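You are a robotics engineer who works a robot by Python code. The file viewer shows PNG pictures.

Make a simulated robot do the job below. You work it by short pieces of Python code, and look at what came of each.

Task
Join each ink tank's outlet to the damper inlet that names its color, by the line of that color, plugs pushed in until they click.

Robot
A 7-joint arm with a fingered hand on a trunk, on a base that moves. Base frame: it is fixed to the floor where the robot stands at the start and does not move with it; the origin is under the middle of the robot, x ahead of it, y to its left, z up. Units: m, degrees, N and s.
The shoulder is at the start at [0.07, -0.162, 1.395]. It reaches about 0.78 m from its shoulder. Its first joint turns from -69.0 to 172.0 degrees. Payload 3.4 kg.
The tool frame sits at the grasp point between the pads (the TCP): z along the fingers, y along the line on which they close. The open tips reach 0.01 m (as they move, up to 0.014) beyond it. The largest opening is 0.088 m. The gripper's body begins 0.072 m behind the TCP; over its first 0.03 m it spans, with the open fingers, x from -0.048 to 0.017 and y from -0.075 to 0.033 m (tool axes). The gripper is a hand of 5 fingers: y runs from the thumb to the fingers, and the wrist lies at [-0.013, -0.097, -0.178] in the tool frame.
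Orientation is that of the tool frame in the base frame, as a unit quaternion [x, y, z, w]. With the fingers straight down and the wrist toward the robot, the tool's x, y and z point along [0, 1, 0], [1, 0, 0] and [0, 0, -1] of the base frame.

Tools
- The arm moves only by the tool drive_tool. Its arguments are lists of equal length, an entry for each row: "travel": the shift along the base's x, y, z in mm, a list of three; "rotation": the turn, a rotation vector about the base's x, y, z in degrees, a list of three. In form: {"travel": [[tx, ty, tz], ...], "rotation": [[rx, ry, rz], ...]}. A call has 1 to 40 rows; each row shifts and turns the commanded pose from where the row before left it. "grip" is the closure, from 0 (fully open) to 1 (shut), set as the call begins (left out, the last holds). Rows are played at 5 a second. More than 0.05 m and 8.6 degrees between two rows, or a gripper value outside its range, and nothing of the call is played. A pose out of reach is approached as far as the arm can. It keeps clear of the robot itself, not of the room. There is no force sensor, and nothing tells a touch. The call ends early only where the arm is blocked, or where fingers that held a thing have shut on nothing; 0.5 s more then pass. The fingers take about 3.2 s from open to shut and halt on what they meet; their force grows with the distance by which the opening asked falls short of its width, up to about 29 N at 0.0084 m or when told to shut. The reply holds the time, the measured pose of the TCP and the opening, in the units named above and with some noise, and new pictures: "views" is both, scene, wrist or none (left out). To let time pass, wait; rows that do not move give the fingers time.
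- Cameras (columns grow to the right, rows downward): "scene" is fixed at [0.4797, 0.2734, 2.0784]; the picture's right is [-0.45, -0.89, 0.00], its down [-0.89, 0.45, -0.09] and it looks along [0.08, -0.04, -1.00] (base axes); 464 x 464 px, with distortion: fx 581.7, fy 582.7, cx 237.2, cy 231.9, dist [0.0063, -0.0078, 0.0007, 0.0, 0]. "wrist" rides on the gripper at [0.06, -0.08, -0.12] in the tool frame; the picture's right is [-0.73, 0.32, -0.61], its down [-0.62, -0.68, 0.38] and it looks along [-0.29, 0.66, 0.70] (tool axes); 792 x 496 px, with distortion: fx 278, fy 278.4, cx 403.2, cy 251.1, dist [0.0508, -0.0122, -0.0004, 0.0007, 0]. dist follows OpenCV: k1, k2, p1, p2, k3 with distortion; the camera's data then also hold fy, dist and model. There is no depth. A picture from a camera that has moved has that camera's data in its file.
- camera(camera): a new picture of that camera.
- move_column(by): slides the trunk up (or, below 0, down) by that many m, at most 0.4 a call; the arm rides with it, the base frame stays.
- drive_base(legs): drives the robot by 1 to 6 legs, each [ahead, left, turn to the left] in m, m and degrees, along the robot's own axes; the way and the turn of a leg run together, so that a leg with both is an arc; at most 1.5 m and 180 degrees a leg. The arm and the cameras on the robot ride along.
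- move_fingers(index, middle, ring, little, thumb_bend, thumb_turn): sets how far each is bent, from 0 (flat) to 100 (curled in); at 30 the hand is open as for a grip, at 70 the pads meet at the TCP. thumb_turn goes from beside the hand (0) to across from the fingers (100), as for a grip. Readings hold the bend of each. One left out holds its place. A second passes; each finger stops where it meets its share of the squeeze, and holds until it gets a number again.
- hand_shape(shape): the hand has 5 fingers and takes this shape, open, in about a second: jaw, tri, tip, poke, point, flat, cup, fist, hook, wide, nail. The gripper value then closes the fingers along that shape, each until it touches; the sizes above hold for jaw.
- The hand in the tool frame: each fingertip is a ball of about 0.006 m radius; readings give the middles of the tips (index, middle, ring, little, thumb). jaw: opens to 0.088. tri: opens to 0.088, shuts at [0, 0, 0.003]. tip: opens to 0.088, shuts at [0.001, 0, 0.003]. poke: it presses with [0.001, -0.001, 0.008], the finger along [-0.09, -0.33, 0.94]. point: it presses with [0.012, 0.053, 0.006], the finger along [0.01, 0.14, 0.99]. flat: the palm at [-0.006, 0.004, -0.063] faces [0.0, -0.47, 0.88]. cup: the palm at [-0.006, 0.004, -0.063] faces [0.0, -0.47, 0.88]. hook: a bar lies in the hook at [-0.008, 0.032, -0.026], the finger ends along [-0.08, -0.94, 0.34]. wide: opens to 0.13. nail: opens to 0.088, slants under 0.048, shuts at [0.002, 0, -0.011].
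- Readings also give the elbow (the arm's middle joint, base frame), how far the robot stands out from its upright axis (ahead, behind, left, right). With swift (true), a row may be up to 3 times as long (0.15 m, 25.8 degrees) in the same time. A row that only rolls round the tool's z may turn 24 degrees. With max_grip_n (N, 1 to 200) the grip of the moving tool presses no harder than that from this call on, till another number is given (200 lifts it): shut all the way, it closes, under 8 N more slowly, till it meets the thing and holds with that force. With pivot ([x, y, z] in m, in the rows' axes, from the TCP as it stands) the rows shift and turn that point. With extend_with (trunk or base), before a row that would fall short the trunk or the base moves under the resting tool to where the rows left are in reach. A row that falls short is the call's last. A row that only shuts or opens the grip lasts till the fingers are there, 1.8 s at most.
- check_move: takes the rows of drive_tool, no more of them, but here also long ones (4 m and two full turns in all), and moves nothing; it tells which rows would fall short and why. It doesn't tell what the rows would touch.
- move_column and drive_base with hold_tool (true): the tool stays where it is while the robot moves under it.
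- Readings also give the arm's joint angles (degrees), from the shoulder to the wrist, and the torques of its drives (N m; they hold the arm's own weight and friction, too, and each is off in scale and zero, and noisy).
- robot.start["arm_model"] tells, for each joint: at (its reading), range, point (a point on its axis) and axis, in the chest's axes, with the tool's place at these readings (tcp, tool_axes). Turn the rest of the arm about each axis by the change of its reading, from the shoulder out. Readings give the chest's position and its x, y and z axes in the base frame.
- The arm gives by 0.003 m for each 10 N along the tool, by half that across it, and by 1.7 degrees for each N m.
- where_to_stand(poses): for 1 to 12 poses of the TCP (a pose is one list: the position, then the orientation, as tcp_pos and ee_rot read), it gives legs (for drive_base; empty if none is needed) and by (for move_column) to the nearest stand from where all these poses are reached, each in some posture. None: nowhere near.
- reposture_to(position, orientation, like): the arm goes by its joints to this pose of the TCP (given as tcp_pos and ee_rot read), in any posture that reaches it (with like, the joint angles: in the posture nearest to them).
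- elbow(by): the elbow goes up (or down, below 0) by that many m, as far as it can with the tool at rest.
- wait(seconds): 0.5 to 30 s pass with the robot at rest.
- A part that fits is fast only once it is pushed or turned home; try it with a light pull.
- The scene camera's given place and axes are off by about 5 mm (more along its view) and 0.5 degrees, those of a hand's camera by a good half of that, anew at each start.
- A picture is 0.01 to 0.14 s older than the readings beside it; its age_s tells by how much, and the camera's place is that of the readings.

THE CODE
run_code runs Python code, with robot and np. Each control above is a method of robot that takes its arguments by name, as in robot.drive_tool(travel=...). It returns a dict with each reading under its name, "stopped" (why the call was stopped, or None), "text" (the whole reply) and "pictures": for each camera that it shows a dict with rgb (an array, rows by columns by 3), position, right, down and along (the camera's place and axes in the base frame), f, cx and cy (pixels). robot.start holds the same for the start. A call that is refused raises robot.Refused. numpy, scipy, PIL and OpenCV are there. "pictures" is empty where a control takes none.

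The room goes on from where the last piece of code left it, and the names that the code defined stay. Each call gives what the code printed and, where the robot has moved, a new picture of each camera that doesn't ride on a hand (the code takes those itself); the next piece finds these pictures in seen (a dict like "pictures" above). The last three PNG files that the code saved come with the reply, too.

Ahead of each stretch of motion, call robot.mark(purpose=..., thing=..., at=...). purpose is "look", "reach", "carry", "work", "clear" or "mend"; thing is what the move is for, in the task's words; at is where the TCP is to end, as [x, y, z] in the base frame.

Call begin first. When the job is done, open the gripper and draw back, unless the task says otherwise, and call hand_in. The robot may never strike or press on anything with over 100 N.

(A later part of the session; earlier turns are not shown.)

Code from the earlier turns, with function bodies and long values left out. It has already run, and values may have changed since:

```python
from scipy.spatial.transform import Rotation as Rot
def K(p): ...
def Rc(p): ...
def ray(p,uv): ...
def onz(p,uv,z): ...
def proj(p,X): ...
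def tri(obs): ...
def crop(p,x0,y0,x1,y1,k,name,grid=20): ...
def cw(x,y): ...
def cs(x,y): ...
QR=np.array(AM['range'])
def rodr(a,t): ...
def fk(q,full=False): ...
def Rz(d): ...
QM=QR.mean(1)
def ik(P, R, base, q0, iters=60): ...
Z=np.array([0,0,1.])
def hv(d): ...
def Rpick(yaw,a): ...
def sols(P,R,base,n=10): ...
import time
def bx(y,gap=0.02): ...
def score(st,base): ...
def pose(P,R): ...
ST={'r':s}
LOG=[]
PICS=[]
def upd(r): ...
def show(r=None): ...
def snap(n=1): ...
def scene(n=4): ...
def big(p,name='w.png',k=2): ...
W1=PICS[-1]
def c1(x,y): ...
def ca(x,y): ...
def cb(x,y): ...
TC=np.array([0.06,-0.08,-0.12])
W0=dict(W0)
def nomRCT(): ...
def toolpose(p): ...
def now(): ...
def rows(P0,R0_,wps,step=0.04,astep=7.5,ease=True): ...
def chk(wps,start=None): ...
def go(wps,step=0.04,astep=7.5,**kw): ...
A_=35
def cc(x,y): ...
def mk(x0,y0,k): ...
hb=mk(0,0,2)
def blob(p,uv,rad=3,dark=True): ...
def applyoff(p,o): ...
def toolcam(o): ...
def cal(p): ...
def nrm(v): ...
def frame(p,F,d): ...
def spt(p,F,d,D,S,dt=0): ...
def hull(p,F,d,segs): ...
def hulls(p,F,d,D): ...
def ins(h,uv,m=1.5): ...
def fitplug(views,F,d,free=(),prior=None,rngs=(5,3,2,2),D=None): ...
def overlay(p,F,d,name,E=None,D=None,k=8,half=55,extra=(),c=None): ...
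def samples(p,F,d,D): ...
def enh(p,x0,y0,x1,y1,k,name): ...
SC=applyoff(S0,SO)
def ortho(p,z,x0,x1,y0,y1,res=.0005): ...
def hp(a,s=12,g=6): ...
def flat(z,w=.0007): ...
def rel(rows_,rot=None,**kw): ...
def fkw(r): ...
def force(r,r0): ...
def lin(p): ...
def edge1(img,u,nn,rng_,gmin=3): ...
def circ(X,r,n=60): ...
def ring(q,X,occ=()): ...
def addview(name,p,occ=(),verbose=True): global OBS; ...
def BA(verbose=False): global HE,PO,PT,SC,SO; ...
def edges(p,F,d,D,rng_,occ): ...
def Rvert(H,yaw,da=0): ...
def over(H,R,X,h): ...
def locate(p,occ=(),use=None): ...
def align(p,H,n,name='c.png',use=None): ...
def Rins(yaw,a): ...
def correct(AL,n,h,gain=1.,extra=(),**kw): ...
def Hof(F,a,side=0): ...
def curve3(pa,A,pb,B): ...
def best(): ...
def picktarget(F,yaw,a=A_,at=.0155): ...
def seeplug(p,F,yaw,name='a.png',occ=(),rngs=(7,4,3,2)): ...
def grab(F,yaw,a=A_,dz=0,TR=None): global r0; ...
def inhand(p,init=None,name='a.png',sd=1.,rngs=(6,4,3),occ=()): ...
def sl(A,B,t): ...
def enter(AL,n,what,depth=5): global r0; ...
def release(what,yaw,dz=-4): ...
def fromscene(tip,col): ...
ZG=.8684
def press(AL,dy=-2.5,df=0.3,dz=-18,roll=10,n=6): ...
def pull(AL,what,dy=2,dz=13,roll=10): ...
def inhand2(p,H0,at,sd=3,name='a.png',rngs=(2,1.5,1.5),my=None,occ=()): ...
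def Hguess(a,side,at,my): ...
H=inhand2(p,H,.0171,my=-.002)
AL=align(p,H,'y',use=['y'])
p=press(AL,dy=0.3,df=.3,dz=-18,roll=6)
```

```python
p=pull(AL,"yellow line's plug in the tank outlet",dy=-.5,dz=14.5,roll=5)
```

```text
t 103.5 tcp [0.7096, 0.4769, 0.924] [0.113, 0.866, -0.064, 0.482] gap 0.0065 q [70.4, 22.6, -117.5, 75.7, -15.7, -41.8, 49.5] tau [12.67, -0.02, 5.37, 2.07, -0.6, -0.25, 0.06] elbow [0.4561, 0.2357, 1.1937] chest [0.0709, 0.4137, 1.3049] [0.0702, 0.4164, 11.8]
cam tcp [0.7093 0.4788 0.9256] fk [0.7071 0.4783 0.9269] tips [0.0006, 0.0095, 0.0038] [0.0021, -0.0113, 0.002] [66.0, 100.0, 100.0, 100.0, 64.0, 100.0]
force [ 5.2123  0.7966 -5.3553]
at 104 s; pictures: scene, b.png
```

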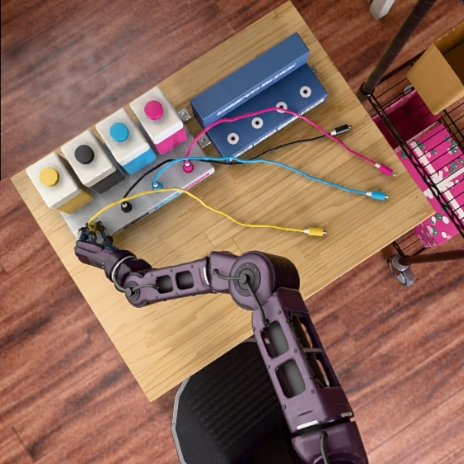

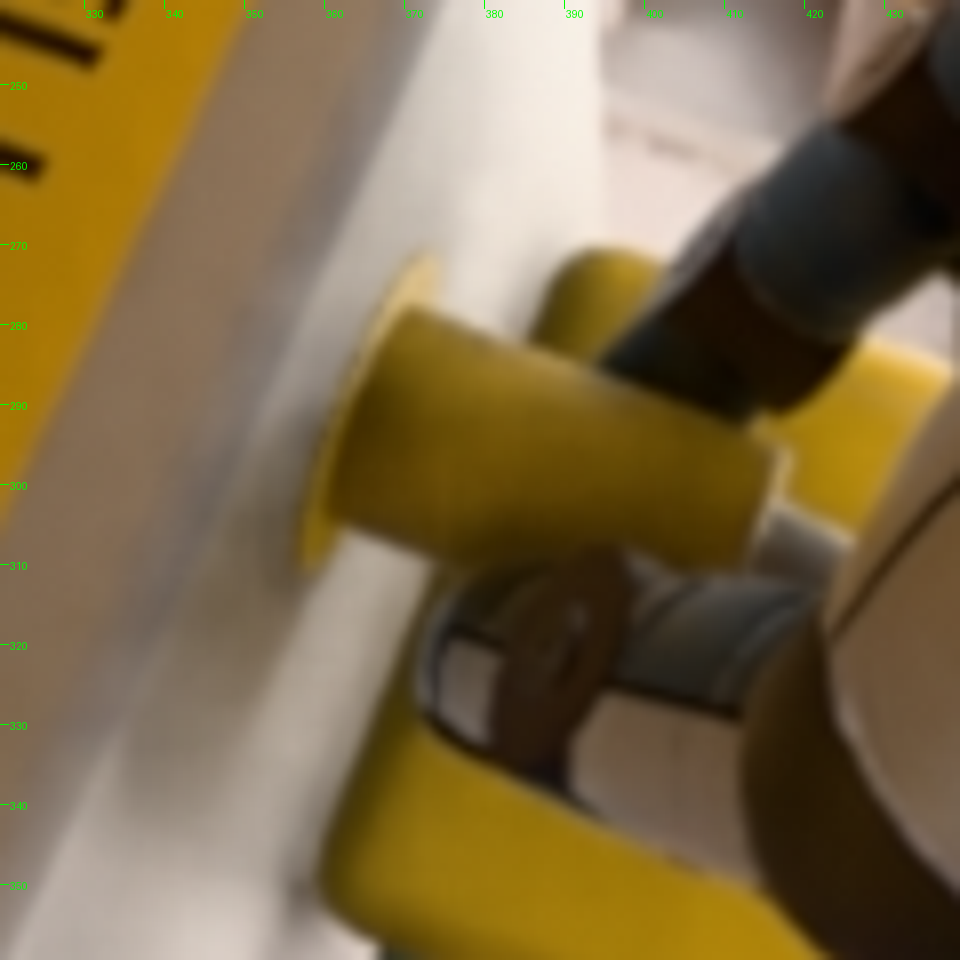

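```python
S22=scene(6);crop(S22,290,110,410,250,9,'a.png',10)
def track(q,wps,base,n=8):
    P0,R0_=wps[0];out=[]
    for P1,R1 in wps[1:]:
        for t in np.linspace(0,1,n+1)[1:]:
            q2,e,pts=ik(np.array(P0)*(1-t)+np.array(P1)*t,sl(R0_,R1,t),base,q,12);out.append((np.minimum(q2-QR[:,0],QR[:,1]-q2).min() if e<1e-3 else -e*1000,np.abs(q2-q).max(),q2,pts));q=q2
        P0,R0_=P1,R1
    return out
cases=[('m',[.548,-.112],-145,'d3',35),('k',[.664,-.068],-100,'d1',28),('y',[.50,.07],-123,'d2',35),('c',[.51,-.075],-127,'d4',35)]
t=time.time()
for b in [(.135,.07,55,1.2),(.135,.07,65,1.2),(.135,.07,65,1.25),(.135,.07,75,1.2),(.13,.12,65,1.2)]:
    print(b)
    for n,P,yw,dn,a in cases:
        Rp=Rpick(yw,a);Pp=np.array(P+[.87]);Re=Rins(0,32);Pe=PT[dn]+[0,0,.03]
        wps=[(Pp,Rp),(Pp+Z*.04,Rp),((Pp+Pe)/2+Z*.08,sl(Rp,Re,.6)),(Pe,Re),(Pe-Z*.02,Rot.from_rotvec(hv(0)*.17).as_matrix()@Re)];res=[]
        for m,q,pts in sols(Pp,Rp,b,8):
            o=track(q,wps,b,5);res.append((min([m]+[x[0] for x in o]),max(x[1] for x in o),q,o[-6][2],min(x[3][3][2] for x in o),min(x[3][3:,1].min() for x in o)))
        if res:
            x=max(res,key=lambda t:t[0]-t[1]*.1);print('  ',n,round(x[0]),round(x[1]),x[2].round(),x[3].round(),round(x[4],2),round(x[5],2))
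print(time.time()-t)
```

```text
(0.135, 0.07, 55, 1.2)
   m 10 22 [-27. 104. -54.  83. -13.  70.  54.] [ 104.  125. -129.  113.    9.   -9.   -4.] 1.1 -0.24
   k -64 17 [ 89.  34. 133.  68.  32.  79.  -4.] [131.  51. 147. 121. 141.  66. -78.] 1.18 -0.11
   y 7 11 [ 95.   9. 138. 105.  54.  74.  10.] [135.  54. 140. 118. 131.  68. -71.] 1.21 -0.09
   c 13 18 [-34. 110. -41. 101. -28.  59.  61.] [  98.  128. -125.  106.    1.    4.    5.] 1.12 -0.25
(0.135, 0.07, 65, 1.2)
   m 8 21 [-14. 102. -83.  80.   0.  71.  40.] [ 101.  138. -124.  111.   42.   -4.  -39.] 1.13 -0.22
   k 3 15 [ 87.  47. 132.  68.  33.  78.  -8.] [148.  61. 131. 121. 136.  66. -78.] 1.18 -0.04
   y 12 15 [-44. 110. -23. 107. -25.  54.  75.] [  89.  125. -126.  117.  -35.  -19.   47.] 1.11 -0.2
   c 8 15 [-30. 110. -62. 100. -12.  55.  43.] [  89.  138. -124.  103.   34.   12.  -26.] 1.16 -0.22
(0.135, 0.07, 65, 1.25)
   m 4 15 [  31.   94. -121.   72.   -8.   71.   46.] [ 109.  139. -134.  105.    4.   -0.   -6.] 1.12 -0.21
   y 13 14 [ 41.  88. -94.  99. -49.  65.  91.] [  34.  104. -105.  111.  -59.  -50.   92.] 1.22 -0.14
   c 6 15 [-24.  98. -61.  92. -23.  56.  52.] [  98.  136. -134.   96.   39.   15.  -35.] 1.18 -0.21
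(0.135, 0.07, 75, 1.2)
   m 3 13 [  -9.   97. -108.   75.   18.   76.   24.] [  46.  123. -127.  108.  102.   51.  -67.] 1.22 -0.13
   k 0 17 [  31.   99. -104.   66.  -40.   81.   33.] [ 101.  137. -127.  120.   -7.  -22.   14.] 1.09 -0.16
   y 2 22 [  61.  105. -115.  107.  133.  -66.  -91.] [  56.  124. -122.  115.  115.   41.  -85.] 1.22 -0.17
   c 6 11 [-13. 106. -90.  97.  -3.  56.  31.] [  70.  137. -133.   98.   72.   35.  -50.] 1.22 -0.17
(0.13, 0.12, 65, 1.2)
   m 3 17 [   9.   99. -109.   70.   -1.   77.   36.] [  89.  137. -124.  104.   45.   11.  -36.] 1.17 -0.17
   k 5 14 [101.  64. 142.  63.   5.  74.   4.] [152.  62. 119. 118. 127.  69. -71.] 1.21 -0.04
   y 9 10 [  -1.  102.  -60.  106.  140.  -62. -100.] [  80.  128. -124.  113.  111.   18.  -96.] 1.2 -0.15
   c 11 13 [-20. 107. -76.  94. -13.  58.  37.] [  77.  133. -127.   94.   51.   29.  -35.] 1.2 -0.17
5.197640895843506
at 104 s; pictures: a.png
```

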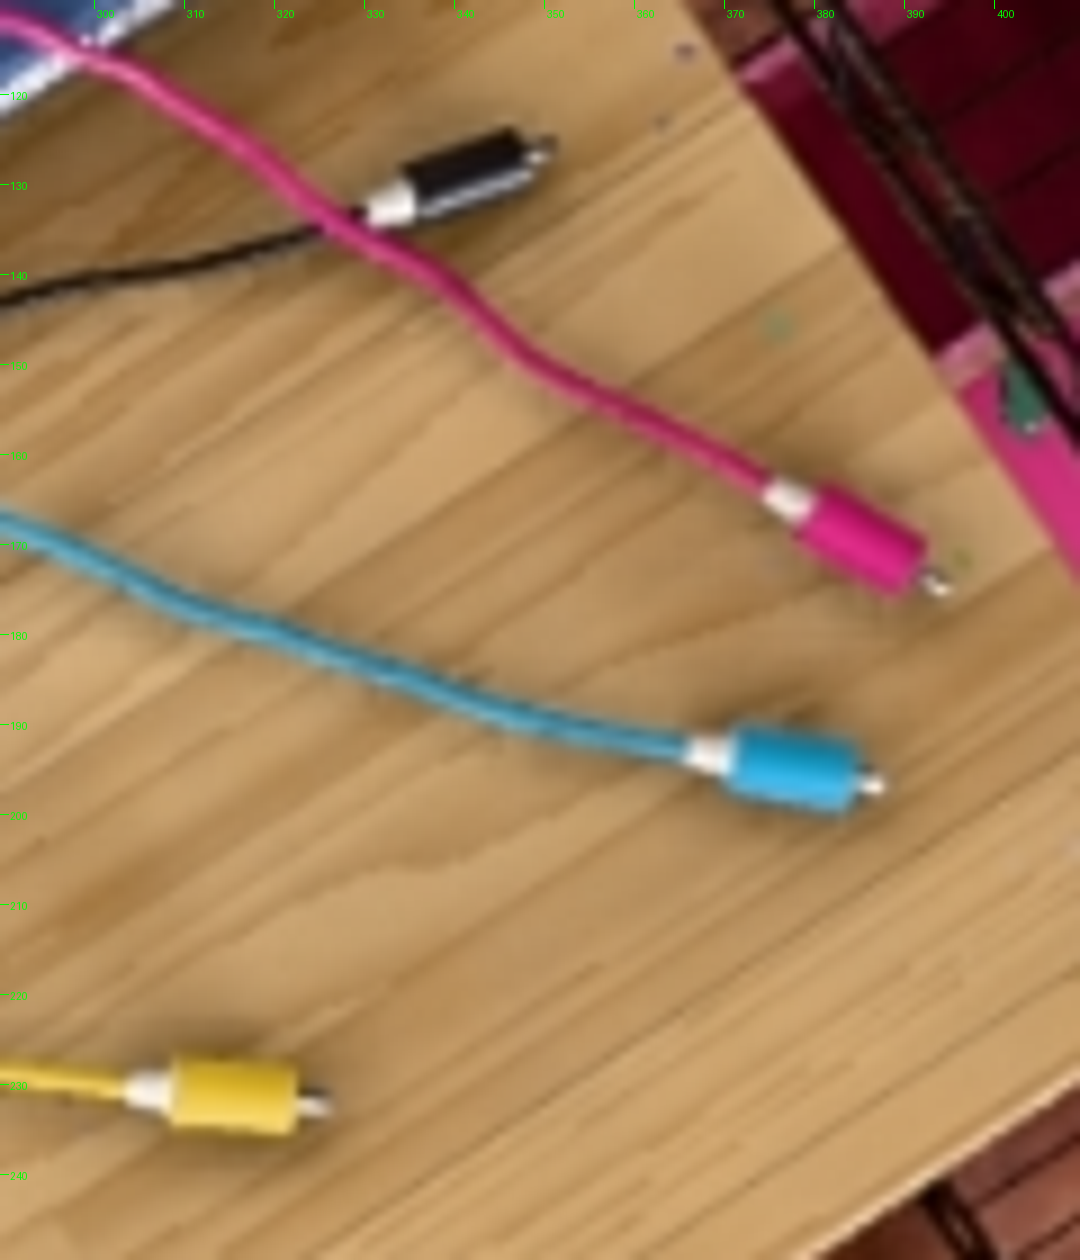

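```python
def ikmin(P,R,base,q,gain=0.):
    B=Rz(base[2]);Pc=B.T@(P-np.array([base[0],base[1],base[3]]));Rt=B.T@R;q=np.array(q,float)
    for k in range(8):
        p_,r_,pts,axs=fk(q,True);e=np.r_[Pc-p_,0.3*Rot.from_matrix(Rt@r_.T).as_rotvec()]
        J=np.vstack([np.cross(axs,p_-pts).T,0.3*axs.T]);Ji=J.T@np.linalg.inv(J@J.T+1e-5*np.eye(6))
        mg=np.minimum(q-QR[:,0],QR[:,1]-q);g=-np.sign(q-QM)*np.clip(12-mg,0,None)/12*.05*(k<4)
        q=np.clip(q+np.degrees(Ji@e+(np.eye(7)-Ji@J)@g),QR[:,0],QR[:,1])
    p_,r_,pts,axs=fk(q,True)
    return q,np.linalg.norm(np.r_[Pc-p_,0.3*Rot.from_matrix(Rt@r_.T).as_rotvec()]),pts@B.T+np.array([base[0],base[1],base[3]])
def track(q,wps,base,n=8):
    P0,R0_=wps[0];out=[]
    for P1,R1 in wps[1:]:
        for t in np.linspace(0,1,n+1)[1:]:
            q2,e,pts=ikmin(np.array(P0)*(1-t)+np.array(P1)*t,sl(R0_,R1,t),base,q);out.append((np.minimum(q2-QR[:,0],QR[:,1]-q2).min() if e<1e-3 else -e*1000,np.abs(q2-q).max(),q2,pts));q=q2
        P0,R0_=P1,R1
    return out
b0=(.0691,.4126,11.95,1.306)
for a,b in zip(LOG[3:-1],LOG[4:]):
    if np.abs(np.array(a['joint angles'])-b['joint angles']).max()>25:
        o=track(a['joint angles'],[fkw(a),fkw(b)],b0,20);print((o[-1][2]-b['joint angles']).round(),(o[-1][3][3]-b['elbow']).round(3))
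s9=mk(290,110,9)
SR={'k':(s9(552,146),s9(392,206)),'m':(s9(949,592),s9(788,500)),'c':(s9(886,787),s9(710,756)),'y':(s9(335,1107),s9(148,1091))}
FR={n:fromscene(*SR[n]) for n in SR};print(FR)
POST=np.array([[.294,-.246],[.741,-.193]])
def clear(pts):
    X=np.vstack([np.linspace(pts[1],pts[3],6),np.linspace(pts[3],pts[5],6)])[:,:2];return min(np.linalg.norm(X-p_,axis=1).min() for p_ in POST)
def plan(n,dn,a,f):
    Pp,Rp=picktarget(*FR[n],a=a);Re=Rins(f,32);Pe=PT[dn]+[0,0,.03]
    return [(Pp,Rp),(Pp+Z*.03,Rp),((Pp+Pe)/2+Z*.06,sl(Rp,Re,.7)),(Pe,Re),(Pe-Z*.02,Rot.from_rotvec(hv(f)*.17).as_matrix()@Re)]
def study(b,cs):
    print(b)
    for n,dn,a,f in cs:
        wps=plan(n,dn,a,f);res=[]
        for m,q,pts in sols(*wps[0],b,10):
            if q[2]>0 or q[5]<0: continue
            o=track(q,wps,b,6);res.append((min([m]+[x[0] for x in o]),max(x[1] for x in o),q,o[-7][2],min(x[3][3][2] for x in o),min(clear(x[3]) for x in o),m))
        for x in sorted(res,key=lambda t:-t[0])[:2]:print('  ',n,a,'pick',round(x[6]),'path',round(x[0]),round(x[1]),x[2].round(),x[3].round(),'elbow z',round(x[4],2),'post',round(x[5],2))
for b in [(.135,.08,55,1.2),(.135,.08,65,1.2),(.135,.08,65,1.15),(.13,.12,55,1.17),(.13,.12,65,1.15)]: study(b,[('m','d3',35,-25),('k','d1',30,-20),('y','d2',35,-10),('c','d4',35,-10)])
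```

```text
[ 2. -0. -3.  0. -0.  0.  1.] [0.    0.002 0.002]
[-1. -0.  1.  0.  1. -0. -2.] [ 0.     0.001 -0.005]
[ 0. -0. -1.  0.  0. -0.  0.] [ 0.003  0.002 -0.   ]
[-0.  0.  0. -0.  0.  0. -0.] [-0.    -0.001 -0.001]
[-0.  0.  1. -0.  0.  0. -1.] [0.001 0.002 0.001]
[-1. -0.  1. -0.  0. -0. -1.] [-0.004  0.002 -0.   ]
[-0.  0.  0. -0.  0.  0. -0.] [-0.001 -0.002  0.003]
[ 4.  0. -7.  0.  5. -3. -1.] [0.009 0.002 0.011]
[ 1. -0. -1.  0. -1. -0.  1.] [0.001 0.002 0.004]
[ 2. -0. -2.  0. -1. -0.  2.] [0.002 0.005 0.006]
[-2. -0.  3. -0.  1.  0. -2.] [-0.008  0.001 -0.001]
[ 1. -0. -2.  0. -0. -0.  1.] [0.002 0.001 0.004]
[-4. -0.  4. -0.  1.  1. -3.] [-0.012 -0.    -0.004]
[ 0. -0. -1.  0. -0. -0.  1.] [0.002 0.002 0.001]
{'k': (array([ 0.6638, -0.0872,  0.8697]), np.float64(-96.04186570889108)), 'm': (array([ 0.5357, -0.1229,  0.8697]), np.float64(-147.149104677919)), 'c': (array([ 0.4982, -0.0866,  0.8697]), np.float64(-126.90665552648)), 'y': (array([0.4903, 0.0653, 0.8697]), np.float64(-121.71936673541792))}
(0.135, 0.08, 55, 1.2)
   m 35 pick 8 path 7 16 [ -2. 101. -73.  81. -20.  73.  60.] [  75.  109. -118.  123.  -18.  -50.   49.] elbow z 1.19 post 0.07
   m 35 pick 9 path 2 21 [-25. 103. -57.  81. -11.  72.  53.] [ 103.  117. -134.  123.  -10.  -47.   29.] elbow z 1.12 post 0.07
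   y 35 pick 2 path 2 16 [-64. 124.  -2. 105. -20.  54.  74.] [ 11. 105. -66. 122. -33. -49.  72.] elbow z 1.23 post 0.19
   y 35 pick 2 path 2 15 [-64. 128.  -5. 105. -14.  53.  69.] [ 19. 104. -73. 122. -32. -48.  69.] elbow z 1.23 post 0.19
   c 35 pick 22 path 10 15 [-34. 109. -42. 101. -28.  59.  60.] [ 100.  130. -126.  111.   -4.   -9.   11.] elbow z 1.1 post 0.09
   c 35 pick 21 path 10 14 [-30. 108. -44. 101. -31.  60.  62.] [ 100.  130. -126.  111.   -7.   -9.   14.] elbow z 1.1 post 0.09
(0.135, 0.08, 65, 1.2)
   m 35 pick 7 path 4 15 [  33.  103. -118.   77.  -13.   74.   51.] [  80.  124. -124.  122.  -22.  -46.   51.] elbow z 1.17 post 0.07
   m 35 pick 6 path 4 16 [  48.  105. -126.   77.  -20.   75.   55.] [  65.  119. -118.  122.  -26.  -50.   64.] elbow z 1.21 post 0.07
   k 30 pick 4 path 4 19 [-49. 104. -27.  70. -38.  77.  34.] [  87.  107. -127.  126.  -12.  -60.   44.] elbow z 1.18 post 0.17
   k 30 pick 3 path 3 19 [-47. 103. -27.  70. -40.  78.  35.] [  86.  107. -126.  126.  -12.  -60.   44.] elbow z 1.18 post 0.17
   y 35 pick 20 path 6 15 [-46. 110. -21. 107. -26.  54.  76.] [  71.  118. -119.  121.  -34.  -39.   60.] elbow z 1.19 post 0.22
   y 35 pick 12 path 6 42 [ 33.  94. -80. 107. -50.  69.  96.] [-12. 115. -69. 121. -43. -65. 100.] elbow z 1.2 post 0.2
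   c 35 pick 26 path 1 14 [-24. 108. -67. 100. -16.  55.  45.] [  99.  144. -122.  108.   22.   -4.  -17.] elbow z 1.12 post 0.1
(0.135, 0.08, 65, 1.15)
   m 35 pick 6 path -12 17 [-10. 109. -90.  83.   3.  75.  38.] [ 101.  137. -117.  127.    7.  -42.    8.] elbow z 1.06 post 0.07
   k 30 pick 6 path 6 18 [-41. 114. -44.  76. -27.  75.  27.] [  71.  111. -104.  131.   -3.  -60.   40.] elbow z 1.16 post 0.17
   k 30 pick 5 path 5 18 [-39. 114. -44.  76. -29.  76.  28.] [  70.  111. -103.  131.   -3.  -60.   40.] elbow z 1.16 post 0.17
   y 35 pick 26 path 4 13 [-35. 121. -33. 113. -16.  55.  68.] [  65.  124. -107.  127.  -23.  -34.   52.] elbow z 1.16 post 0.19
   y 35 pick 25 path 4 13 [-33. 120. -33. 113. -18.  56.  70.] [  63.  124. -106.  127.  -24.  -35.   54.] elbow z 1.16 post 0.19
   c 35 pick 24 path -2 12 [-35. 120. -66. 106.  -1.  57.  31.] [  91.  144. -113.  113.   45.   -6.  -33.] elbow z 1.11 post 0.1
   c 35 pick 24 path -10 12 [-29. 119. -69. 106.  -6.  57.  35.] [  89.  144. -113.  113.   34.   -5.  -20.] elbow z 1.11 post 0.09
(0.13, 0.12, 55, 1.17)
   m 35 pick 4 path 3 18 [-22. 106. -67.  77.  -7.  77.  45.] [ 105.  127. -124.  123.    3.  -38.   11.] elbow z 1.06 post 0.07
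   m 35 pick 3 path 2 16 [ -9. 105. -75.  77. -13.  78.  49.] [  94.  123. -121.  123.   -4.  -38.   25.] elbow z 1.09 post 0.07
   k 30 pick 3 path 3 17 [-57. 116. -21.  70. -34.  78.  29.] [ 50. 101. -87. 128.  -8. -57.  45.] elbow z 1.18 post 0.17
   y 35 pick 15 path 7 14 [-51. 125. -18. 109. -17.  55.  66.] [  58.  113. -101.  122.  -30.  -34.   58.] elbow z 1.19 post 0.2
   y 35 pick 18 path 7 15 [-48. 120. -16. 109. -25.  57.  74.] [ 48. 113. -95. 122. -34. -36.  65.] elbow z 1.21 post 0.21
   c 35 pick 21 path 7 13 [-29. 115. -55. 101. -21.  60.  48.] [  91.  132. -117.  108.   12.   -1.   -0.] elbow z 1.11 post 0.09
   c 35 pick 7 path 5 10 [ 26. 107. -87. 101. -46.  74.  70.] [  90.  132. -117.  108.  -34.   -2.   46.] elbow z 1.08 post 0.08
(0.13, 0.12, 65, 1.15)
   m 35 pick 0 path -9 36 [-23. 105. -89.  75.  11.  81.  27.] [ 25. 125. -98. 123. 142.  52. -86.] elbow z 1.2 post 0.07
   m 35 pick 1 path -16 15 [ -7. 106. -99.  75.   5.  80.  32.] [ 105.  144. -115.  123.   17.  -35.   -7.] elbow z 1.05 post 0.07
   k 30 pick 5 path 5 17 [-38. 112. -50.  72. -27.  76.  21.] [  94.  123. -119.  130.    0.  -51.   23.] elbow z 1.09 post 0.17
   k 30 pick 5 path 5 16 [-36. 111. -51.  72. -29.  76.  22.] [  93.  122. -118.  130.   -0.  -51.   24.] elbow z 1.09 post 0.17
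   y 35 pick 26 path 2 12 [-31. 121. -43. 113. -16.  55.  61.] [  82.  133. -113.  123.  -13.  -22.   33.] elbow z 1.1 post 0.14
   y 35 pick 25 path 2 11 [-28. 119. -44. 113. -19.  56.  64.] [  80.  133. -113.  123.  -16.  -23.   37.] elbow z 1.1 post 0.14
   c 35 pick 22 path 3 12 [-32. 117. -74. 101.  -2.  59.  26.] [  75.  141. -116.  106.   71.   13.  -51.] elbow z 1.19 post 0.13
   c 35 pick 21 path -4 10 [-19. 115. -79. 101. -10.  60.  34.] [  83.  144. -114.  106.   39.    6.  -23.] elbow z 1.14 post 0.11
at 104 s; pictures: none, as the robot has not moved
```

```python
def bearing(obs):
    A=[];b=[]
    for p,uvs in obs:
        for uv in uvs:
            o,d=ray(p,uv);n=nrm([-d[1],d[0]]);A.append(n);b.append(n@o[:2])
    x=np.linalg.lstsq(np.array(A),np.array(b),rcond=None)[0];return x,(np.array(A)@x-b).round(3)
print('far',bearing([(SC,[(370,83),(397,42),(423,2)]),(cal(W0),[cw(1180,600),cw(1330,265),hb(697,10)]),(cal(PICS[0]),[(373,10),(318,105)])]))
print('near',bearing([(SC,[cs(800,1072),cs(1095,1047)]),(cal(W0),[(48,0),(72,100),(96,200)]),(cal(PICS[0]),[(252,0),(225,120),(203,210)])]))
def line2(p,a,b):
    o,d1=ray(p,a);_,d2=ray(p,b);n=nrm(np.cross(d1,d2));return n,n@o
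n1,c1_=line2(cal(W1),hb(175,553),hb(515,782));n2,c2_=line2(cal(PICS[0]),(0,185),(174,263))
for y in(0,.2):
    x=np.linalg.solve(np.array([n1[[0,2]],n2[[0,2]]]),[c1_-n1[1]*y,c2_-n2[1]*y]);print('shelf edge',y,x,'top edge',np.interp(y,[onz(SC,(435,211.7),.862)[1],onz(SC,(151,401.5),.862)[1]],[onz(SC,(435,211.7),.862)[0],onz(SC,(151,401.5),.862)[0]]))
print('leg foot',onz(cal(W1),hb(512,790),0),onz(cal(W1),hb(160,545),0))
b1=(.135,.08,63,1.19);q0=np.array(ST['r']['joint angles']);P0,R0_=fkw(ST['r'])
Tm,Rm=picktarget(FR['m'][0],-139)
for fr in(0,.25,.5,.75,1):
  for PP in ([.55,.30,1.12],[.50,.22,1.12]):
    R1=sl(R0_,Rz(-51)@Rm,fr);o=track(q0,[(P0,R0_),(P0-hv(-15)*.07+Z*.03,R0_),(np.array(PP),R1)],b0,12);q=o[-1][2]
    P,R=fk(q);P=Rz(63)@P+[.135,.08,1.19];R=Rz(63)@R;o2=track(q,[(P,R),(Tm+Z*.08,Rm),(Tm,Rm)],b1,15)
    print(fr,P.round(2),round(min(x[0] for x in o)),q.round(),round(min(x[0] for x in o2)),o2[-1][2].round(),round(max(x[1] for x in o+o2)),round(min(clear(x[3]) for x in o2),3))
```

```text
far (array([ 0.7405, -0.1977]), array([ 0.001,  0.   , -0.001,  0.002, -0.   ,  0.   ,  0.004, -0.005]))
near (array([ 0.2937, -0.2477]), array([-0.003,  0.003,  0.   ,  0.   , -0.001,  0.   ,  0.   ,  0.   ]))
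shelf edge 0 [0.3951 0.1715] top edge 0.4008616968524482
shelf edge 0.2 [0.3764 0.1358] top edge 0.37798425412433706
leg foot [ 0.4247 -0.1366  0.    ] [0.3548 0.5307 0.    ]
0 [0.53 0.38 1.  ] -8 [ 102.   77. -128.  144.   -1.  -52.   23.] -34 [  29.  105. -105.   83.  155.  -74. -125.] 20 0.094
0 [0.59 0.29 0.99] -47 [  98.  106. -122.  144.    8.  -33.   -0.] -2 [-47. 108. -59.  83.   8.  70.  30.] 39 0.095
0.25 [0.52 0.38 1.  ] 9 [ 124.   75. -136.  135.   47.  -38.    5.] -20 [  29.  105. -105.   83.  155.  -73. -125.] 14 0.095
0.25 [0.56 0.29 1.  ] 3 [ 123.  104. -127.  140.   69.  -46.  -33.] -18 [  29.  105. -105.   83.  155.  -73. -125.] 18 0.095
0.5 [0.52 0.38 1.  ] 1 [ 130.   67. -141.  119.  104.  -35.  -30.] -17 [  29.  105. -105.   83.  155.  -73. -125.] 19 0.095
0.5 [0.56 0.29 1.  ] 2 [ 136.   94. -136.  125.  101.  -56.  -41.] -14 [  29.  105. -105.   83.  155.  -73. -125.] 20 0.095
0.75 [0.52 0.38 1.  ] 1 [ 116.   62. -129.   99.  136.  -53.  -49.] -29 [  28.  105. -105.   83.  155.  -73. -125.] 37 0.095
0.75 [0.56 0.29 1.  ] -15 [ 127.   80. -135.  106.  130.  -64.  -51.] -30 [  28.  105. -105.   83.  156.  -73. -125.] 33 0.095
1 [0.52 0.38 1.  ] -204 [ 111.   50. -139.   77.  -14.   73.  119.] -62 [  22.  104. -101.   83.  -22.   73.   53.] 42 0.095
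1 [0.56 0.29 1.  ] -171 [ 116.   67. -137.   86.  153.  -78.  -59.] -77 [  28.  105. -105.   83.  156.  -73. -125.] 69 0.095
at 104 s; pictures: none, as the robot has not moved
```

```python
def picktarget2(F,yaw,a=A_,mis=0,roll=0,at=.0155):
    R=Rot.from_rotvec(hv(yaw+mis)*np.radians(roll)).as_matrix()@Rpick(yaw+mis,a);m=np.array([.0015,-.001,.003])
    G=np.array(F)-hv(yaw)*at;T=G-R@m
    low=min((R@np.array([-.0003,.018,.0032]))[2]+.0005,(R@np.array([.0003,-.018,.0032]))[2]);T[2]=ZG-.0025-low;return T,R
print(picktarget2(*FR['k'])[0],picktarget(*FR['k'])[0],picktarget2(*FR['k'],roll=4)[1][:,1])
PK={'m':dict(a=34,mis=8,roll=2),'k':dict(a=30,mis=8,roll=4),'y':dict(a=36,mis=3),'c':dict(a=36,mis=3)}
def plan(n,dn,a,f):
    Pp,Rp=picktarget2(*FR[n],**PK[n]);Re=Rins(f,32);Pe=PT[dn]+[0,0,.03]
    return [(Pp,Rp),(Pp+Z*.03,Rp),((Pp+Pe)/2+Z*.06,sl(Rp,Re,.6)),(Pe,Re),(Pe-Z*.02,Rot.from_rotvec(hv(f)*.17).as_matrix()@Re)]
for b in [(.12,.07,57,1.2),(.12,.07,63,1.2),(.12,.07,63,1.16),(.12,.07,70,1.19),(.117,.10,60,1.18)]: study(b,[('m','d3',35,-20),('k','d1',30,-15),('c','d4',35,-10)])
```

```text
[ 0.6647 -0.0687  0.8683] [ 0.6642 -0.0687  0.8684] [-0.992   0.105  -0.0698]
(0.12, 0.07, 57, 1.2)
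   m 35 pick 11 path 5 15 [-28. 105. -53.  82. -15.  70.  52.] [  99.  117. -130.  119.  -12.  -38.   31.] elbow z 1.12 post 0.1
   k 30 pick 3 path 3 13 [-63. 116. -11.  75. -42.  72.  37.] [  4.  96. -46. 121. -13. -56.  52.] elbow z 1.19 post 0.19
   k 30 pick 3 path 3 13 [-63. 117. -12.  75. -40.  71.  35.] [  5.  96. -47. 121. -13. -56.  52.] elbow z 1.19 post 0.19
   c 35 pick 19 path 11 15 [-35. 108. -40.  98. -29.  62.  61.] [ 101.  129. -126.  108.   -3.   -9.   12.] elbow z 1.1 post 0.09
   c 35 pick 4 path 2 10 [ 46.  99. -99.  98. -52.  77.  79.] [  76.  120. -120.  108.  -59.  -21.   80.] elbow z 1.17 post 0.12
(0.12, 0.07, 63, 1.2)
   m 35 pick 12 path 5 17 [-21. 104. -70.  80.  -7.  69.  44.] [ 112.  135. -129.  118.    2.  -34.    4.] elbow z 1.06 post 0.1
   m 35 pick 6 path 4 13 [  45.  104. -114.   80.  -32.   75.   61.] [  48.  113. -106.  118.  -33.  -48.   74.] elbow z 1.23 post 0.1
   k 30 pick 8 path 8 12 [-50. 108. -22.  75. -46.  73.  37.] [ 48. 101. -94. 122. -16. -55.  55.] elbow z 1.21 post 0.19
   c 35 pick 22 path 5 14 [-29. 108. -55.  98. -22.  59.  52.] [ 100.  138. -123.  107.   12.   -6.   -5.] elbow z 1.1 post 0.09
   c 35 pick 17 path 4 12 [  1. 104. -74.  98. -35.  64.  62.] [  97.  137. -123.  107.  -14.   -6.   23.] elbow z 1.1 post 0.09
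(0.12, 0.07, 63, 1.16)
   m 35 pick 10 path 7 16 [-19. 111. -74.  85.  -4.  71.  41.] [  99.  131. -119.  122.    4.  -35.   12.] elbow z 1.07 post 0.1
   m 35 pick 8 path 6 11 [ 10. 109. -89.  85. -19.  73.  53.] [  74.  124. -111.  122.  -15.  -37.   45.] elbow z 1.14 post 0.1
   k 30 pick 11 path 11 13 [-44. 117. -36.  80. -35.  70.  30.] [ 46. 106. -85. 126.  -9. -53.  50.] elbow z 1.19 post 0.19
   k 30 pick 11 path 10 13 [-44. 117. -36.  80. -35.  70.  30.] [ 46. 106. -85. 126.  -9. -53.  50.] elbow z 1.19 post 0.19
   c 35 pick 22 path 6 15 [-38. 119. -56. 103.  -8.  59.  39.] [  93.  138. -115.  111.   26.   -7.  -14.] elbow z 1.1 post 0.09
   c 35 pick 21 path 6 14 [-27. 116. -60. 103. -16.  60.  47.] [  91.  138. -115.  111.   13.   -7.    1.] elbow z 1.1 post 0.09
(0.12, 0.07, 70, 1.19)
   m 35 pick 9 path 5 11 [  30.  106. -117.   79.  -15.   72.   46.] [  87.  134. -123.  118.  -19.  -32.   41.] elbow z 1.12 post 0.1
   m 35 pick 6 path 4 12 [  48.  109. -126.   79.  -25.   75.   54.] [  74.  129. -121.  118.  -29.  -37.   60.] elbow z 1.17 post 0.1
   k 30 pick 13 path 9 14 [-35. 107. -47.  76. -37.  68.  29.] [  90.  117. -125.  123.  -12.  -49.   38.] elbow z 1.14 post 0.19
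   c 35 pick 23 path -7 13 [-21. 109. -73.  98. -13.  58.  41.] [  96.  146. -120.  105.   31.   -2.  -22.] elbow z 1.12 post 0.1
   c 35 pick 22 path -15 13 [-14. 108. -78.  98. -16.  59.  44.] [  96.  146. -120.  105.   20.   -2.  -11.] elbow z 1.12 post 0.1
(0.117, 0.1, 60, 1.18)
   m 35 pick 9 path 7 18 [-22. 106. -70.  79.  -8.  72.  42.] [ 107.  133. -124.  118.    7.  -30.    2.] elbow z 1.06 post 0.1
   m 35 pick 8 path 7 14 [-10. 105. -77.  79. -14.  73.  46.] [  99.  129. -123.  118.   -2.  -30.   17.] elbow z 1.08 post 0.1
   k 30 pick 9 path 9 12 [-48. 112. -28.  76. -43.  72.  32.] [ 53. 105. -94. 124. -15. -50.  51.] elbow z 1.2 post 0.19
   c 35 pick 20 path 8 15 [-29. 112. -57.  98. -21.  61.  48.] [  94.  135. -119.  105.   16.   -2.   -5.] elbow z 1.11 post 0.09
   c 35 pick 14 path 7 12 [ -0. 107. -73.  98. -35.  67.  60.] [  93.  135. -119.  105.  -11.   -2.   23.] elbow z 1.1 post 0.09
at 104 s; pictures: none, as the robot has not moved
```

```python
wp=release("yellow line's plug in the tank outlet",-15);R0_=wp[0][1]
wp+=[([.56,.42,1.06],R0_),([.55,.32,1.13],Rins(-15,45))];c=chk(wp);assert 'would fall short' not in c
robot.mark(purpose='clear',thing="yellow line's plug in the tank outlet",at=[.55,.32,1.13])
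p=go(wp);big(p)
def leg(x,y,h):
    x0,y0,h0=ST['r']['robot x, y, heading'];th=np.radians(h-h0);v=Rz(-h0-(h-h0)/2)@np.array([x-x0,y-y0,0])/np.sinc(th/2/np.pi);return [float(v[0]),float(v[1]),float(h-h0)]
L=leg(.114,.103,61);print(L)
robot.mark(purpose='reach',thing="magenta line's right plug (drive to the stand at the damper)",at=[.51,.41,1.13])
r=upd(robot.drive_base(legs=[L]));print(r['text'])
p=snap(2);big(p,'a.png')
```

```text
t 104.8 tcp [0.7078, 0.4789, 0.9222] [0.113, 0.866, -0.063, 0.483] gap 0.0332 q [69.8, 22.4, -117.2, 75.0, -16.4, -41.6, 49.9] tau [11.25, 1.4, 4.44, 0.84, -0.36, -0.19, 0.07] elbow [0.459, 0.2385, 1.1895] chest [0.0705, 0.4143, 1.3047] [0.0702, 0.4164, 11.9]
every row is in reach
fingertips at the last pose, as now bent (base frame): [[0.558, 0.339, 1.126], [0.525, 0.321, 1.163], [0.529, 0.318, 1.178], [0.532, 0.315, 1.188], [0.545, 0.294, 1.127]]
10 rows; err mm [ 0.1 -1.6  1.1] deg [ 0.01  0.23 -0.06]
t 107.5 tcp [0.5496, 0.3192, 1.131] [0.121, 0.917, -0.05, 0.378] gap 0.034 q [108.6, 73.1, -122.5, 141.8, 26.4, -48.5, 17.2] tau [5.76, -1.87, 4.52, 1.06, -0.39, 0.32, 0.03] elbow [0.3367, 0.0111, 1.3292] chest [0.0696, 0.4123, 1.3086] [0.0702, 0.4164, 11.9]
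[-0.15568618165774595, -0.286809690771836, 49.1]
time_s: 110.2
tcp_pos: [0.498, 0.3993, 1.1307]
ee_rot: [-0.268, 0.885, 0.111, 0.365]
finger_gap: 0.034
shape: tip
bend: [54.0, 93.0, 95.0, 97.0, 55.0, 100.0]
fingertips: [[-0.0008, 0.0234, 0.003], [-0.0067, -0.003, -0.0388], [-0.0206, -0.0056, -0.0464], [-0.0309, -0.0069, -0.052], [-0.001, -0.0234, 0.0031]]
joint angles: [108.5, 72.8, -122.5, 141.9, 26.2, -48.7, 17.5]
joint torques: [6.32, -1.75, 4.41, 0.84, -0.32, 0.35, 0.04]
elbow: [0.5965, 0.0425, 1.3339]
trunk travel left (down, up): [-0.794, 0.146]
robot x, y, heading: [0.1114, 0.0987, 60.7]
stands out: [0.473, 0.261, 0.261, 0.517]
chest position: [0.1115, 0.1014, 1.3077]
chest axes: [[0.4887, 0.8724, -0.0004], [-0.8724, 0.4887, 0.0009], [0.001, -0.0001, 1.0]]
at 110 s; pictures: scene, w.png, a.png
```

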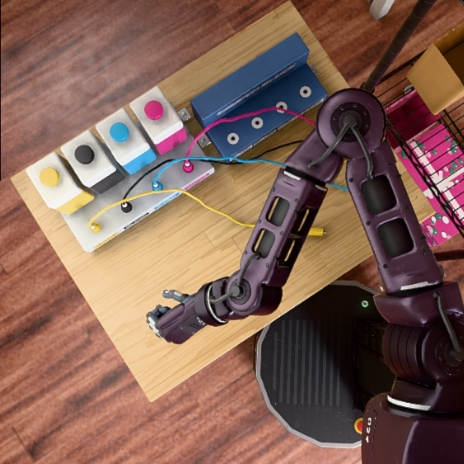

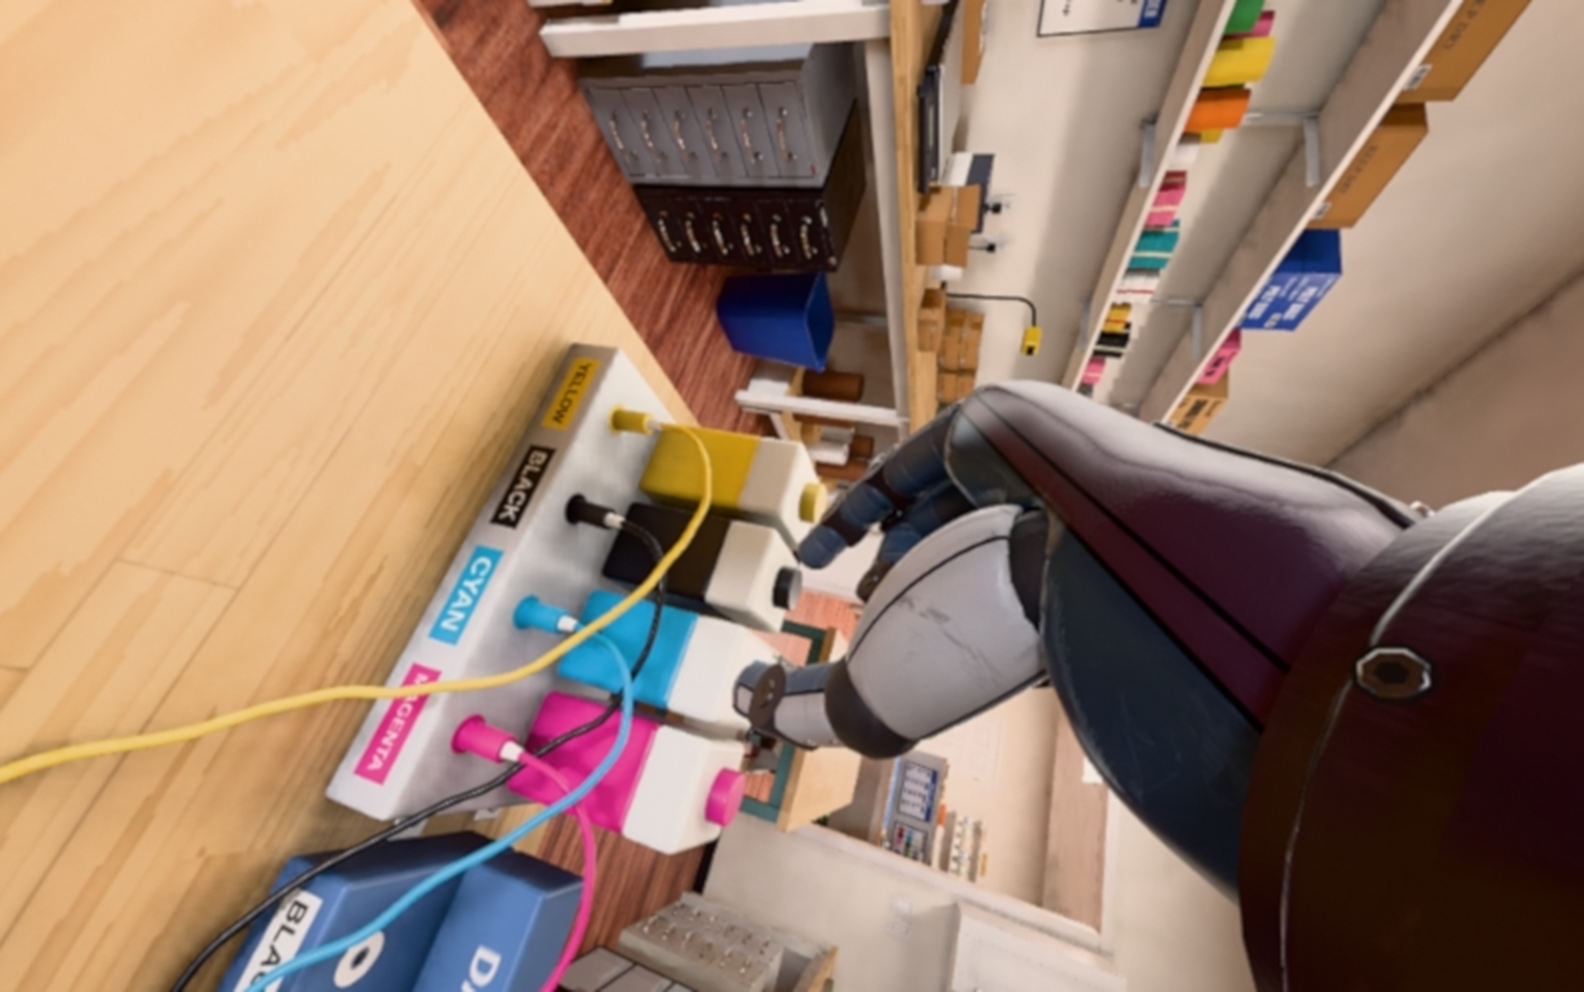

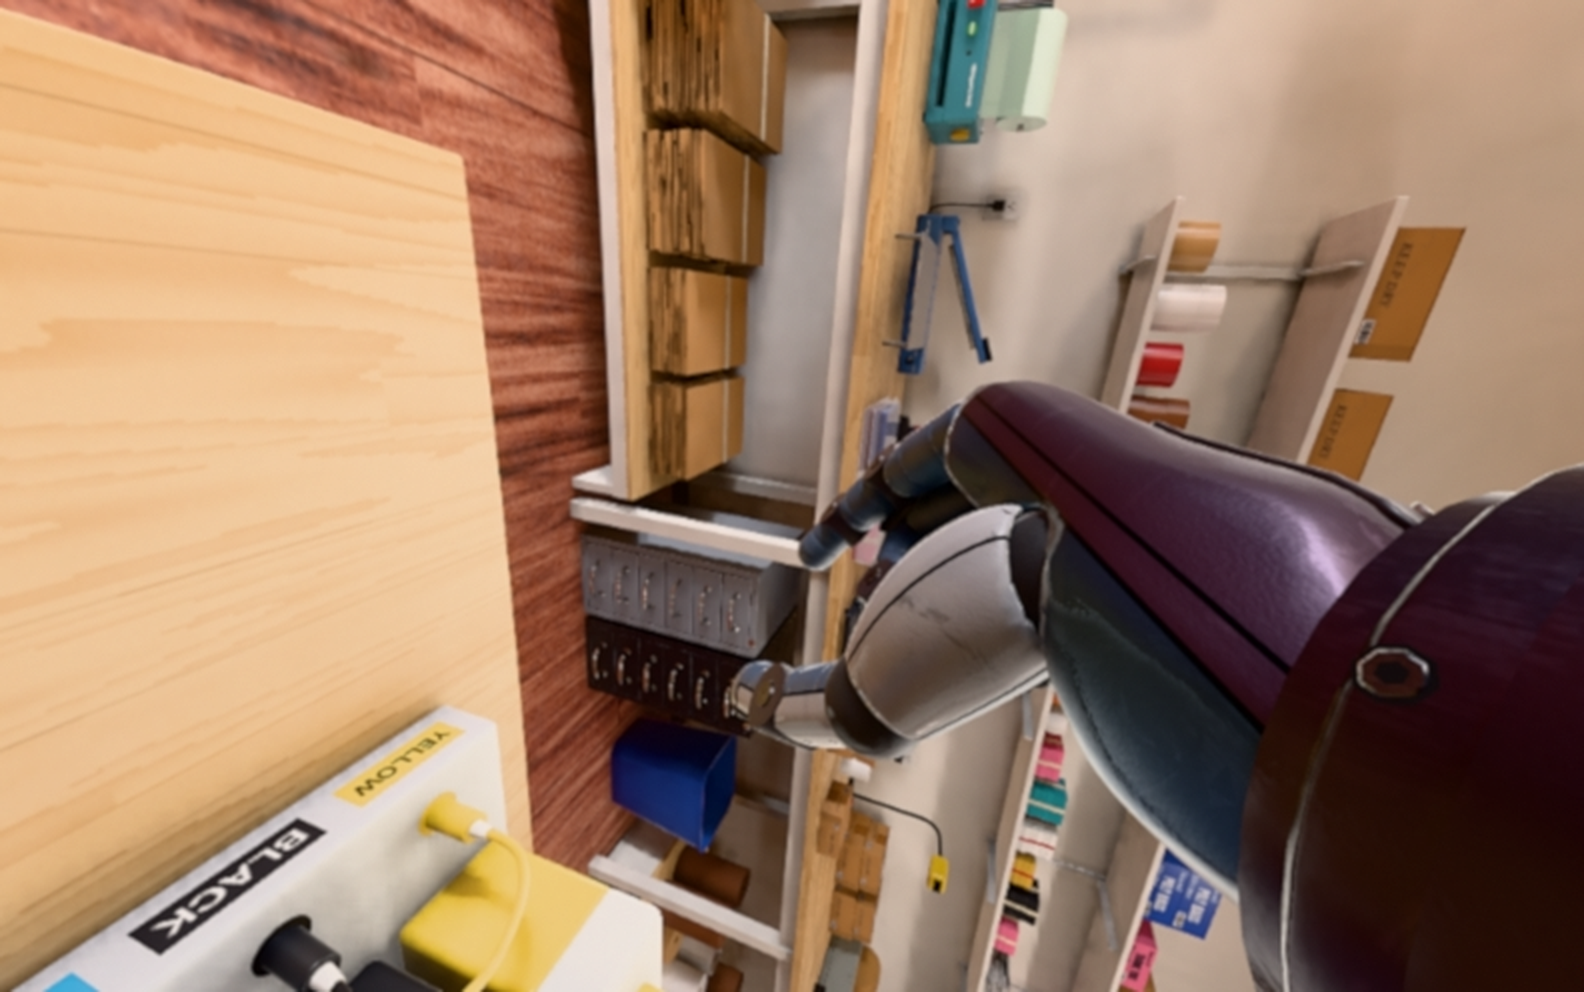

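```python
CH=dict(p=np.array([.1115,.1014,1.3077]),h=60.75);b1=(.1115,.1014,60.75,1.18)
study(b1,[('m','d3',35,-20),('k','d1',30,-15),('y','d2',35,-10),('c','d4',35,-10)])
Tm,Rm=picktarget2(*FR['m'],**PK['m'])
qs,e,pts=ikmin(Tm,Rm,b1,[5,104,-87,79,-20,73,50]);o=track(qs,[(Tm,Rm),(Tm+Z*.04,Rm)],b1);print(qs.round(),e,[x[0].round() for x in o]);qh=o[-1][2];print(qh.round())
q0=np.array(ST['r']['joint angles'])
for t in np.linspace(0,1,11):
    P,R,pts,_=fk(q0*(1-t)+qh*t,True);B=Rz(60.75);pts=pts@B.T+CH['p'];print(round(t,1),(B@P+CH['p']).round(2),'cam',(B@(P+R@TC)+CH['p']).round(2),'wrist',pts[5].round(2),'elbow',pts[3].round(2),round(clear(pts),2))
```

```text
(0.1115, 0.1014, 60.75, 1.18)
   m 35 pick 7 path 6 18 [-21. 105. -71.  77.  -7.  74.  41.] [ 108.  134. -124.  117.   10.  -29.   -1.] elbow z 1.06 post 0.1
   m 35 pick 5 path 4 12 [  7. 104. -88.  77. -19.  76.  49.] [  90.  126. -121.  117.  -11.  -29.   32.] elbow z 1.1 post 0.1
   k 30 pick 9 path 9 12 [-50. 112. -29.  74. -40.  72.  29.] [  61.  106. -101.  122.  -14.  -48.   49.] elbow z 1.19 post 0.19
   k 30 pick 8 path 8 12 [-48. 111. -28.  74. -42.  73.  31.] [  60.  106. -100.  122.  -14.  -48.   49.] elbow z 1.19 post 0.19
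   y 35 pick 18 path 14 14 [-48. 116. -17. 104. -26.  61.  72.] [  65.  116. -109.  118.  -32.  -32.   60.] elbow z 1.18 post 0.2
   c 35 pick 19 path 9 15 [-28. 111. -58.  96. -20.  62.  47.] [  94.  135. -119.  104.   20.   -0.   -8.] elbow z 1.11 post 0.1
[  5. 104. -87.  77. -18.  76.  49.] 1.8472500277831906e-16 [np.float64(5.0), np.float64(5.0), np.float64(5.0), np.float64(5.0), np.float64(4.0), np.float64(4.0), np.float64(4.0), np.float64(4.0)]
[  2. 111. -85.  81. -16.  77.  48.]
0.0 [0.5  0.4  1.13] cam [0.43 0.27 1.17] wrist [0.45 0.26 1.27] elbow [0.59 0.04 1.33] 0.28
0.1 [0.5  0.4  1.09] cam [0.45 0.26 1.14] wrist [0.48 0.25 1.23] elbow [0.59 0.03 1.31] 0.27
0.2 [0.52 0.39 1.06] cam [0.47 0.25 1.11] wrist [0.51 0.24 1.19] elbow [0.58 0.01 1.29] 0.25
0.3 [0.53 0.36 1.02] cam [0.49 0.22 1.08] wrist [0.54 0.21 1.16] elbow [ 0.58 -0.02  1.29] 0.24
0.4 [0.54 0.31 0.98] cam [0.51 0.18 1.05] wrist [0.57 0.17 1.12] elbow [ 0.57 -0.04  1.29] 0.23
0.5 [0.55 0.26 0.95] cam [0.53 0.12 1.03] wrist [0.59 0.12 1.1 ] elbow [ 0.56 -0.06  1.29] 0.23
0.6 [0.55 0.19 0.94] cam [0.54 0.06 1.03] wrist [0.61 0.07 1.09] elbow [ 0.55 -0.07  1.31] 0.23
0.7 [0.55 0.11 0.93] cam [ 0.56 -0.01  1.04] wrist [0.63 0.01 1.09] elbow [ 0.55 -0.08  1.33] 0.22
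0.8 [0.55 0.03 0.95] cam [ 0.57 -0.07  1.07] wrist [ 0.65 -0.04  1.11] elbow [ 0.54 -0.08  1.35] 0.18
0.9 [ 0.55 -0.05  0.98] cam [ 0.59 -0.12  1.11] wrist [ 0.67 -0.08  1.14] elbow [ 0.54 -0.07  1.37] 0.13
1.0 [ 0.55 -0.11  1.04] cam [ 0.61 -0.16  1.17] wrist [ 0.69 -0.11  1.18] elbow [ 0.55 -0.06  1.39] 0.1
at 110 s; pictures: none, as the robot has not moved
```

```python
bH=(.1115,.1014,60.75,1.3077)
def simrows(tr,ro,base,q=None,verbose=False):
    q=np.array(ST['r']['joint angles']) if q is None else q;P,R=fk(q);B=Rz(base[2]);P=B@P+[base[0],base[1],base[3]];R=B@R;w=[(P,R)]
    for t,r in zip(tr,ro):P=P+np.array(t)/1000;R=Rot.from_rotvec(np.radians(r)).as_matrix()@R;w.append((P,R))
    o=track(q,w,base,3)
    if verbose:
        for x in o[2::3]:print(round(x[0]),x[2].round(),x[3][3].round(2),x[3][5].round(2))
    print('margin',round(min(x[0] for x in o),1),'max step',round(3*max(x[1] for x in o)),'end',o[-1][2].round(),'elbow',o[-1][3][3].round(2),'post',round(min(clear(x[3]) for x in o),3),'cam z',round(min((P+R@TC)[2] for P,R in w),3));return o[-1][2]
def sim(wps,base,q=None,verbose=False):
    q=np.array(ST['r']['joint angles']) if q is None else q;P,R=fk(q);B=Rz(base[2]);return simrows(*rows(B@P+[base[0],base[1],base[3]],B@R,wps),base,q,verbose)
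def jpath(q0,q1,base,n=6,level=1.):
    B=Rz(base[2]);w=[]
    for t in np.linspace(0,1,n+1):
        P,R=fk(q0*(1-t)+q1*t);w.append((B@P+[base[0],base[1],base[3]],B@R))
    z0,z1=w[0][0][2],w[-1][0][2]
    for t,(P,R) in zip(np.linspace(0,1,n+1),w):P[2]+=level*max(0,z0*(1-t)+z1*t-P[2])
    return w[1:]
for lv in(0,.5,1): qe=sim(jpath(q0,qh,bH,6,lv),bH,verbose=lv==1)
qe=sim([(Tm+Z*.168,Rm)],bH)
```

```text
margin -8.1 max step 15 end [ 31. 111. -98.  81. -31.  81.  59.] elbow [ 0.52 -0.1   1.38] post 0.096 cam z 1.028
margin -12.1 max step 49 end [  33.  111.  -99.   81.  148.  -81. -120.] elbow [ 0.52 -0.1   1.38] post 0.096 cam z 1.095
4 [ 108.   75. -123.  140.   28.  -44.   17.] [0.59 0.03 1.33] [0.46 0.26 1.26]
7 [ 108.   79. -124.  137.   32.  -35.   15.] [0.59 0.01 1.32] [0.49 0.25 1.26]
11 [ 111.   85. -127.  133.   46.  -25.    3.] [ 0.58 -0.02  1.31] [0.52 0.23 1.25]
14 [ 113.   95. -129.  130.   79.  -23.  -32.] [ 0.55 -0.07  1.29] [0.55 0.19 1.24]
16 [ 113.  103. -126.  128.  100.  -31.  -53.] [ 0.53 -0.1   1.27] [0.57 0.16 1.23]
19 [ 114.  111. -124.  125.  110.  -41.  -65.] [ 0.51 -0.12  1.26] [0.59 0.12 1.23]
21 [ 113.  116. -121.  123.  115.  -51.  -71.] [ 0.49 -0.14  1.25] [0.6  0.09 1.23]
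21 [ 111.  120. -118.  120.  119.  -60.  -75.] [ 0.47 -0.16  1.25] [0.61 0.06 1.23]
12 [ 109.  124. -115.  116.  121.  -69.  -80.] [ 0.45 -0.17  1.25] [0.62 0.03 1.23]
6 [ 103.  125. -112.  112.  124.  -75.  -84.] [ 0.45 -0.17  1.26] [0.63 0.01 1.23]
3 [  94.  124. -109.  107.  128.  -78.  -90.] [ 0.45 -0.18  1.29] [ 0.64 -0.02  1.22]
1 [  83.  123. -106.  103.  132.  -80.  -97.] [ 0.45 -0.18  1.32] [ 0.65 -0.05  1.22]
0 [  70.  121. -105.   97.  137.  -81. -104.] [ 0.47 -0.16  1.35] [ 0.67 -0.07  1.21]
-5 [  55.  117. -103.   90.  141.  -81. -111.] [ 0.49 -0.14  1.37] [ 0.68 -0.09  1.2 ]
-8 [  41.  113. -101.   84.  146.  -81. -117.] [ 0.51 -0.12  1.38] [ 0.69 -0.1   1.19]
-7 [  30.  111.  -98.   81.  150.  -81. -122.] [ 0.52 -0.1   1.38] [ 0.69 -0.11  1.18]
margin -7.7 max step 37 end [  30.  111.  -98.   81.  150.  -81. -122.] elbow [ 0.52 -0.1   1.38] post 0.096 cam z 1.159
margin -8.8 max step 18 end [  32.  111.  -99.   81.  149.  -81. -121.] elbow [ 0.52 -0.1   1.38] post 0.096 cam z 1.173
at 110 s; pictures: none, as the robot has not moved
```

```python
qs,e,pts=ikmin(Tm,Rm,b1,[-12,104,-76,77,-10,74,44]);qh=track(qs,[(Tm,Rm),(Tm+Z*.035,Rm)],b1)[-1][2];print(qh.round())
print(min((Rz(60.75)@fk(q0*(1-t)+qh*t)[0]+CH['p'])[2] for t in np.linspace(0,1,21)))
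robot.mark(purpose='reach',thing="magenta line's right plug",at=Tm.tolist())
r=upd(robot.reposture_to(position=(Tm+Z*(.035+.1277)).tolist(),orientation=Rot.from_matrix(Rm).as_quat().tolist(),like=qh.tolist()));show()
p=snap(2);big(p)
```

```text
[-14. 111. -78.  81.  -9.  76.  41.]
0.9187369114930353
t 114.9 tcp [0.5504, -0.1115, 1.0322] [-0.33, 0.898, -0.116, -0.268] gap 0.034 q [-14.1, 111.6, -77.2, 82.4, -8.3, 74.6, 41.4] tau [1.46, 16.73, 0.04, -1.77, -0.04, 0.76, 0.03] elbow [0.5591, -0.0384, 1.3949] chest [0.1127, 0.1005, 1.3084] [0.1113, 0.0987, 60.7]
at 115 s; pictures: scene, w.png
```

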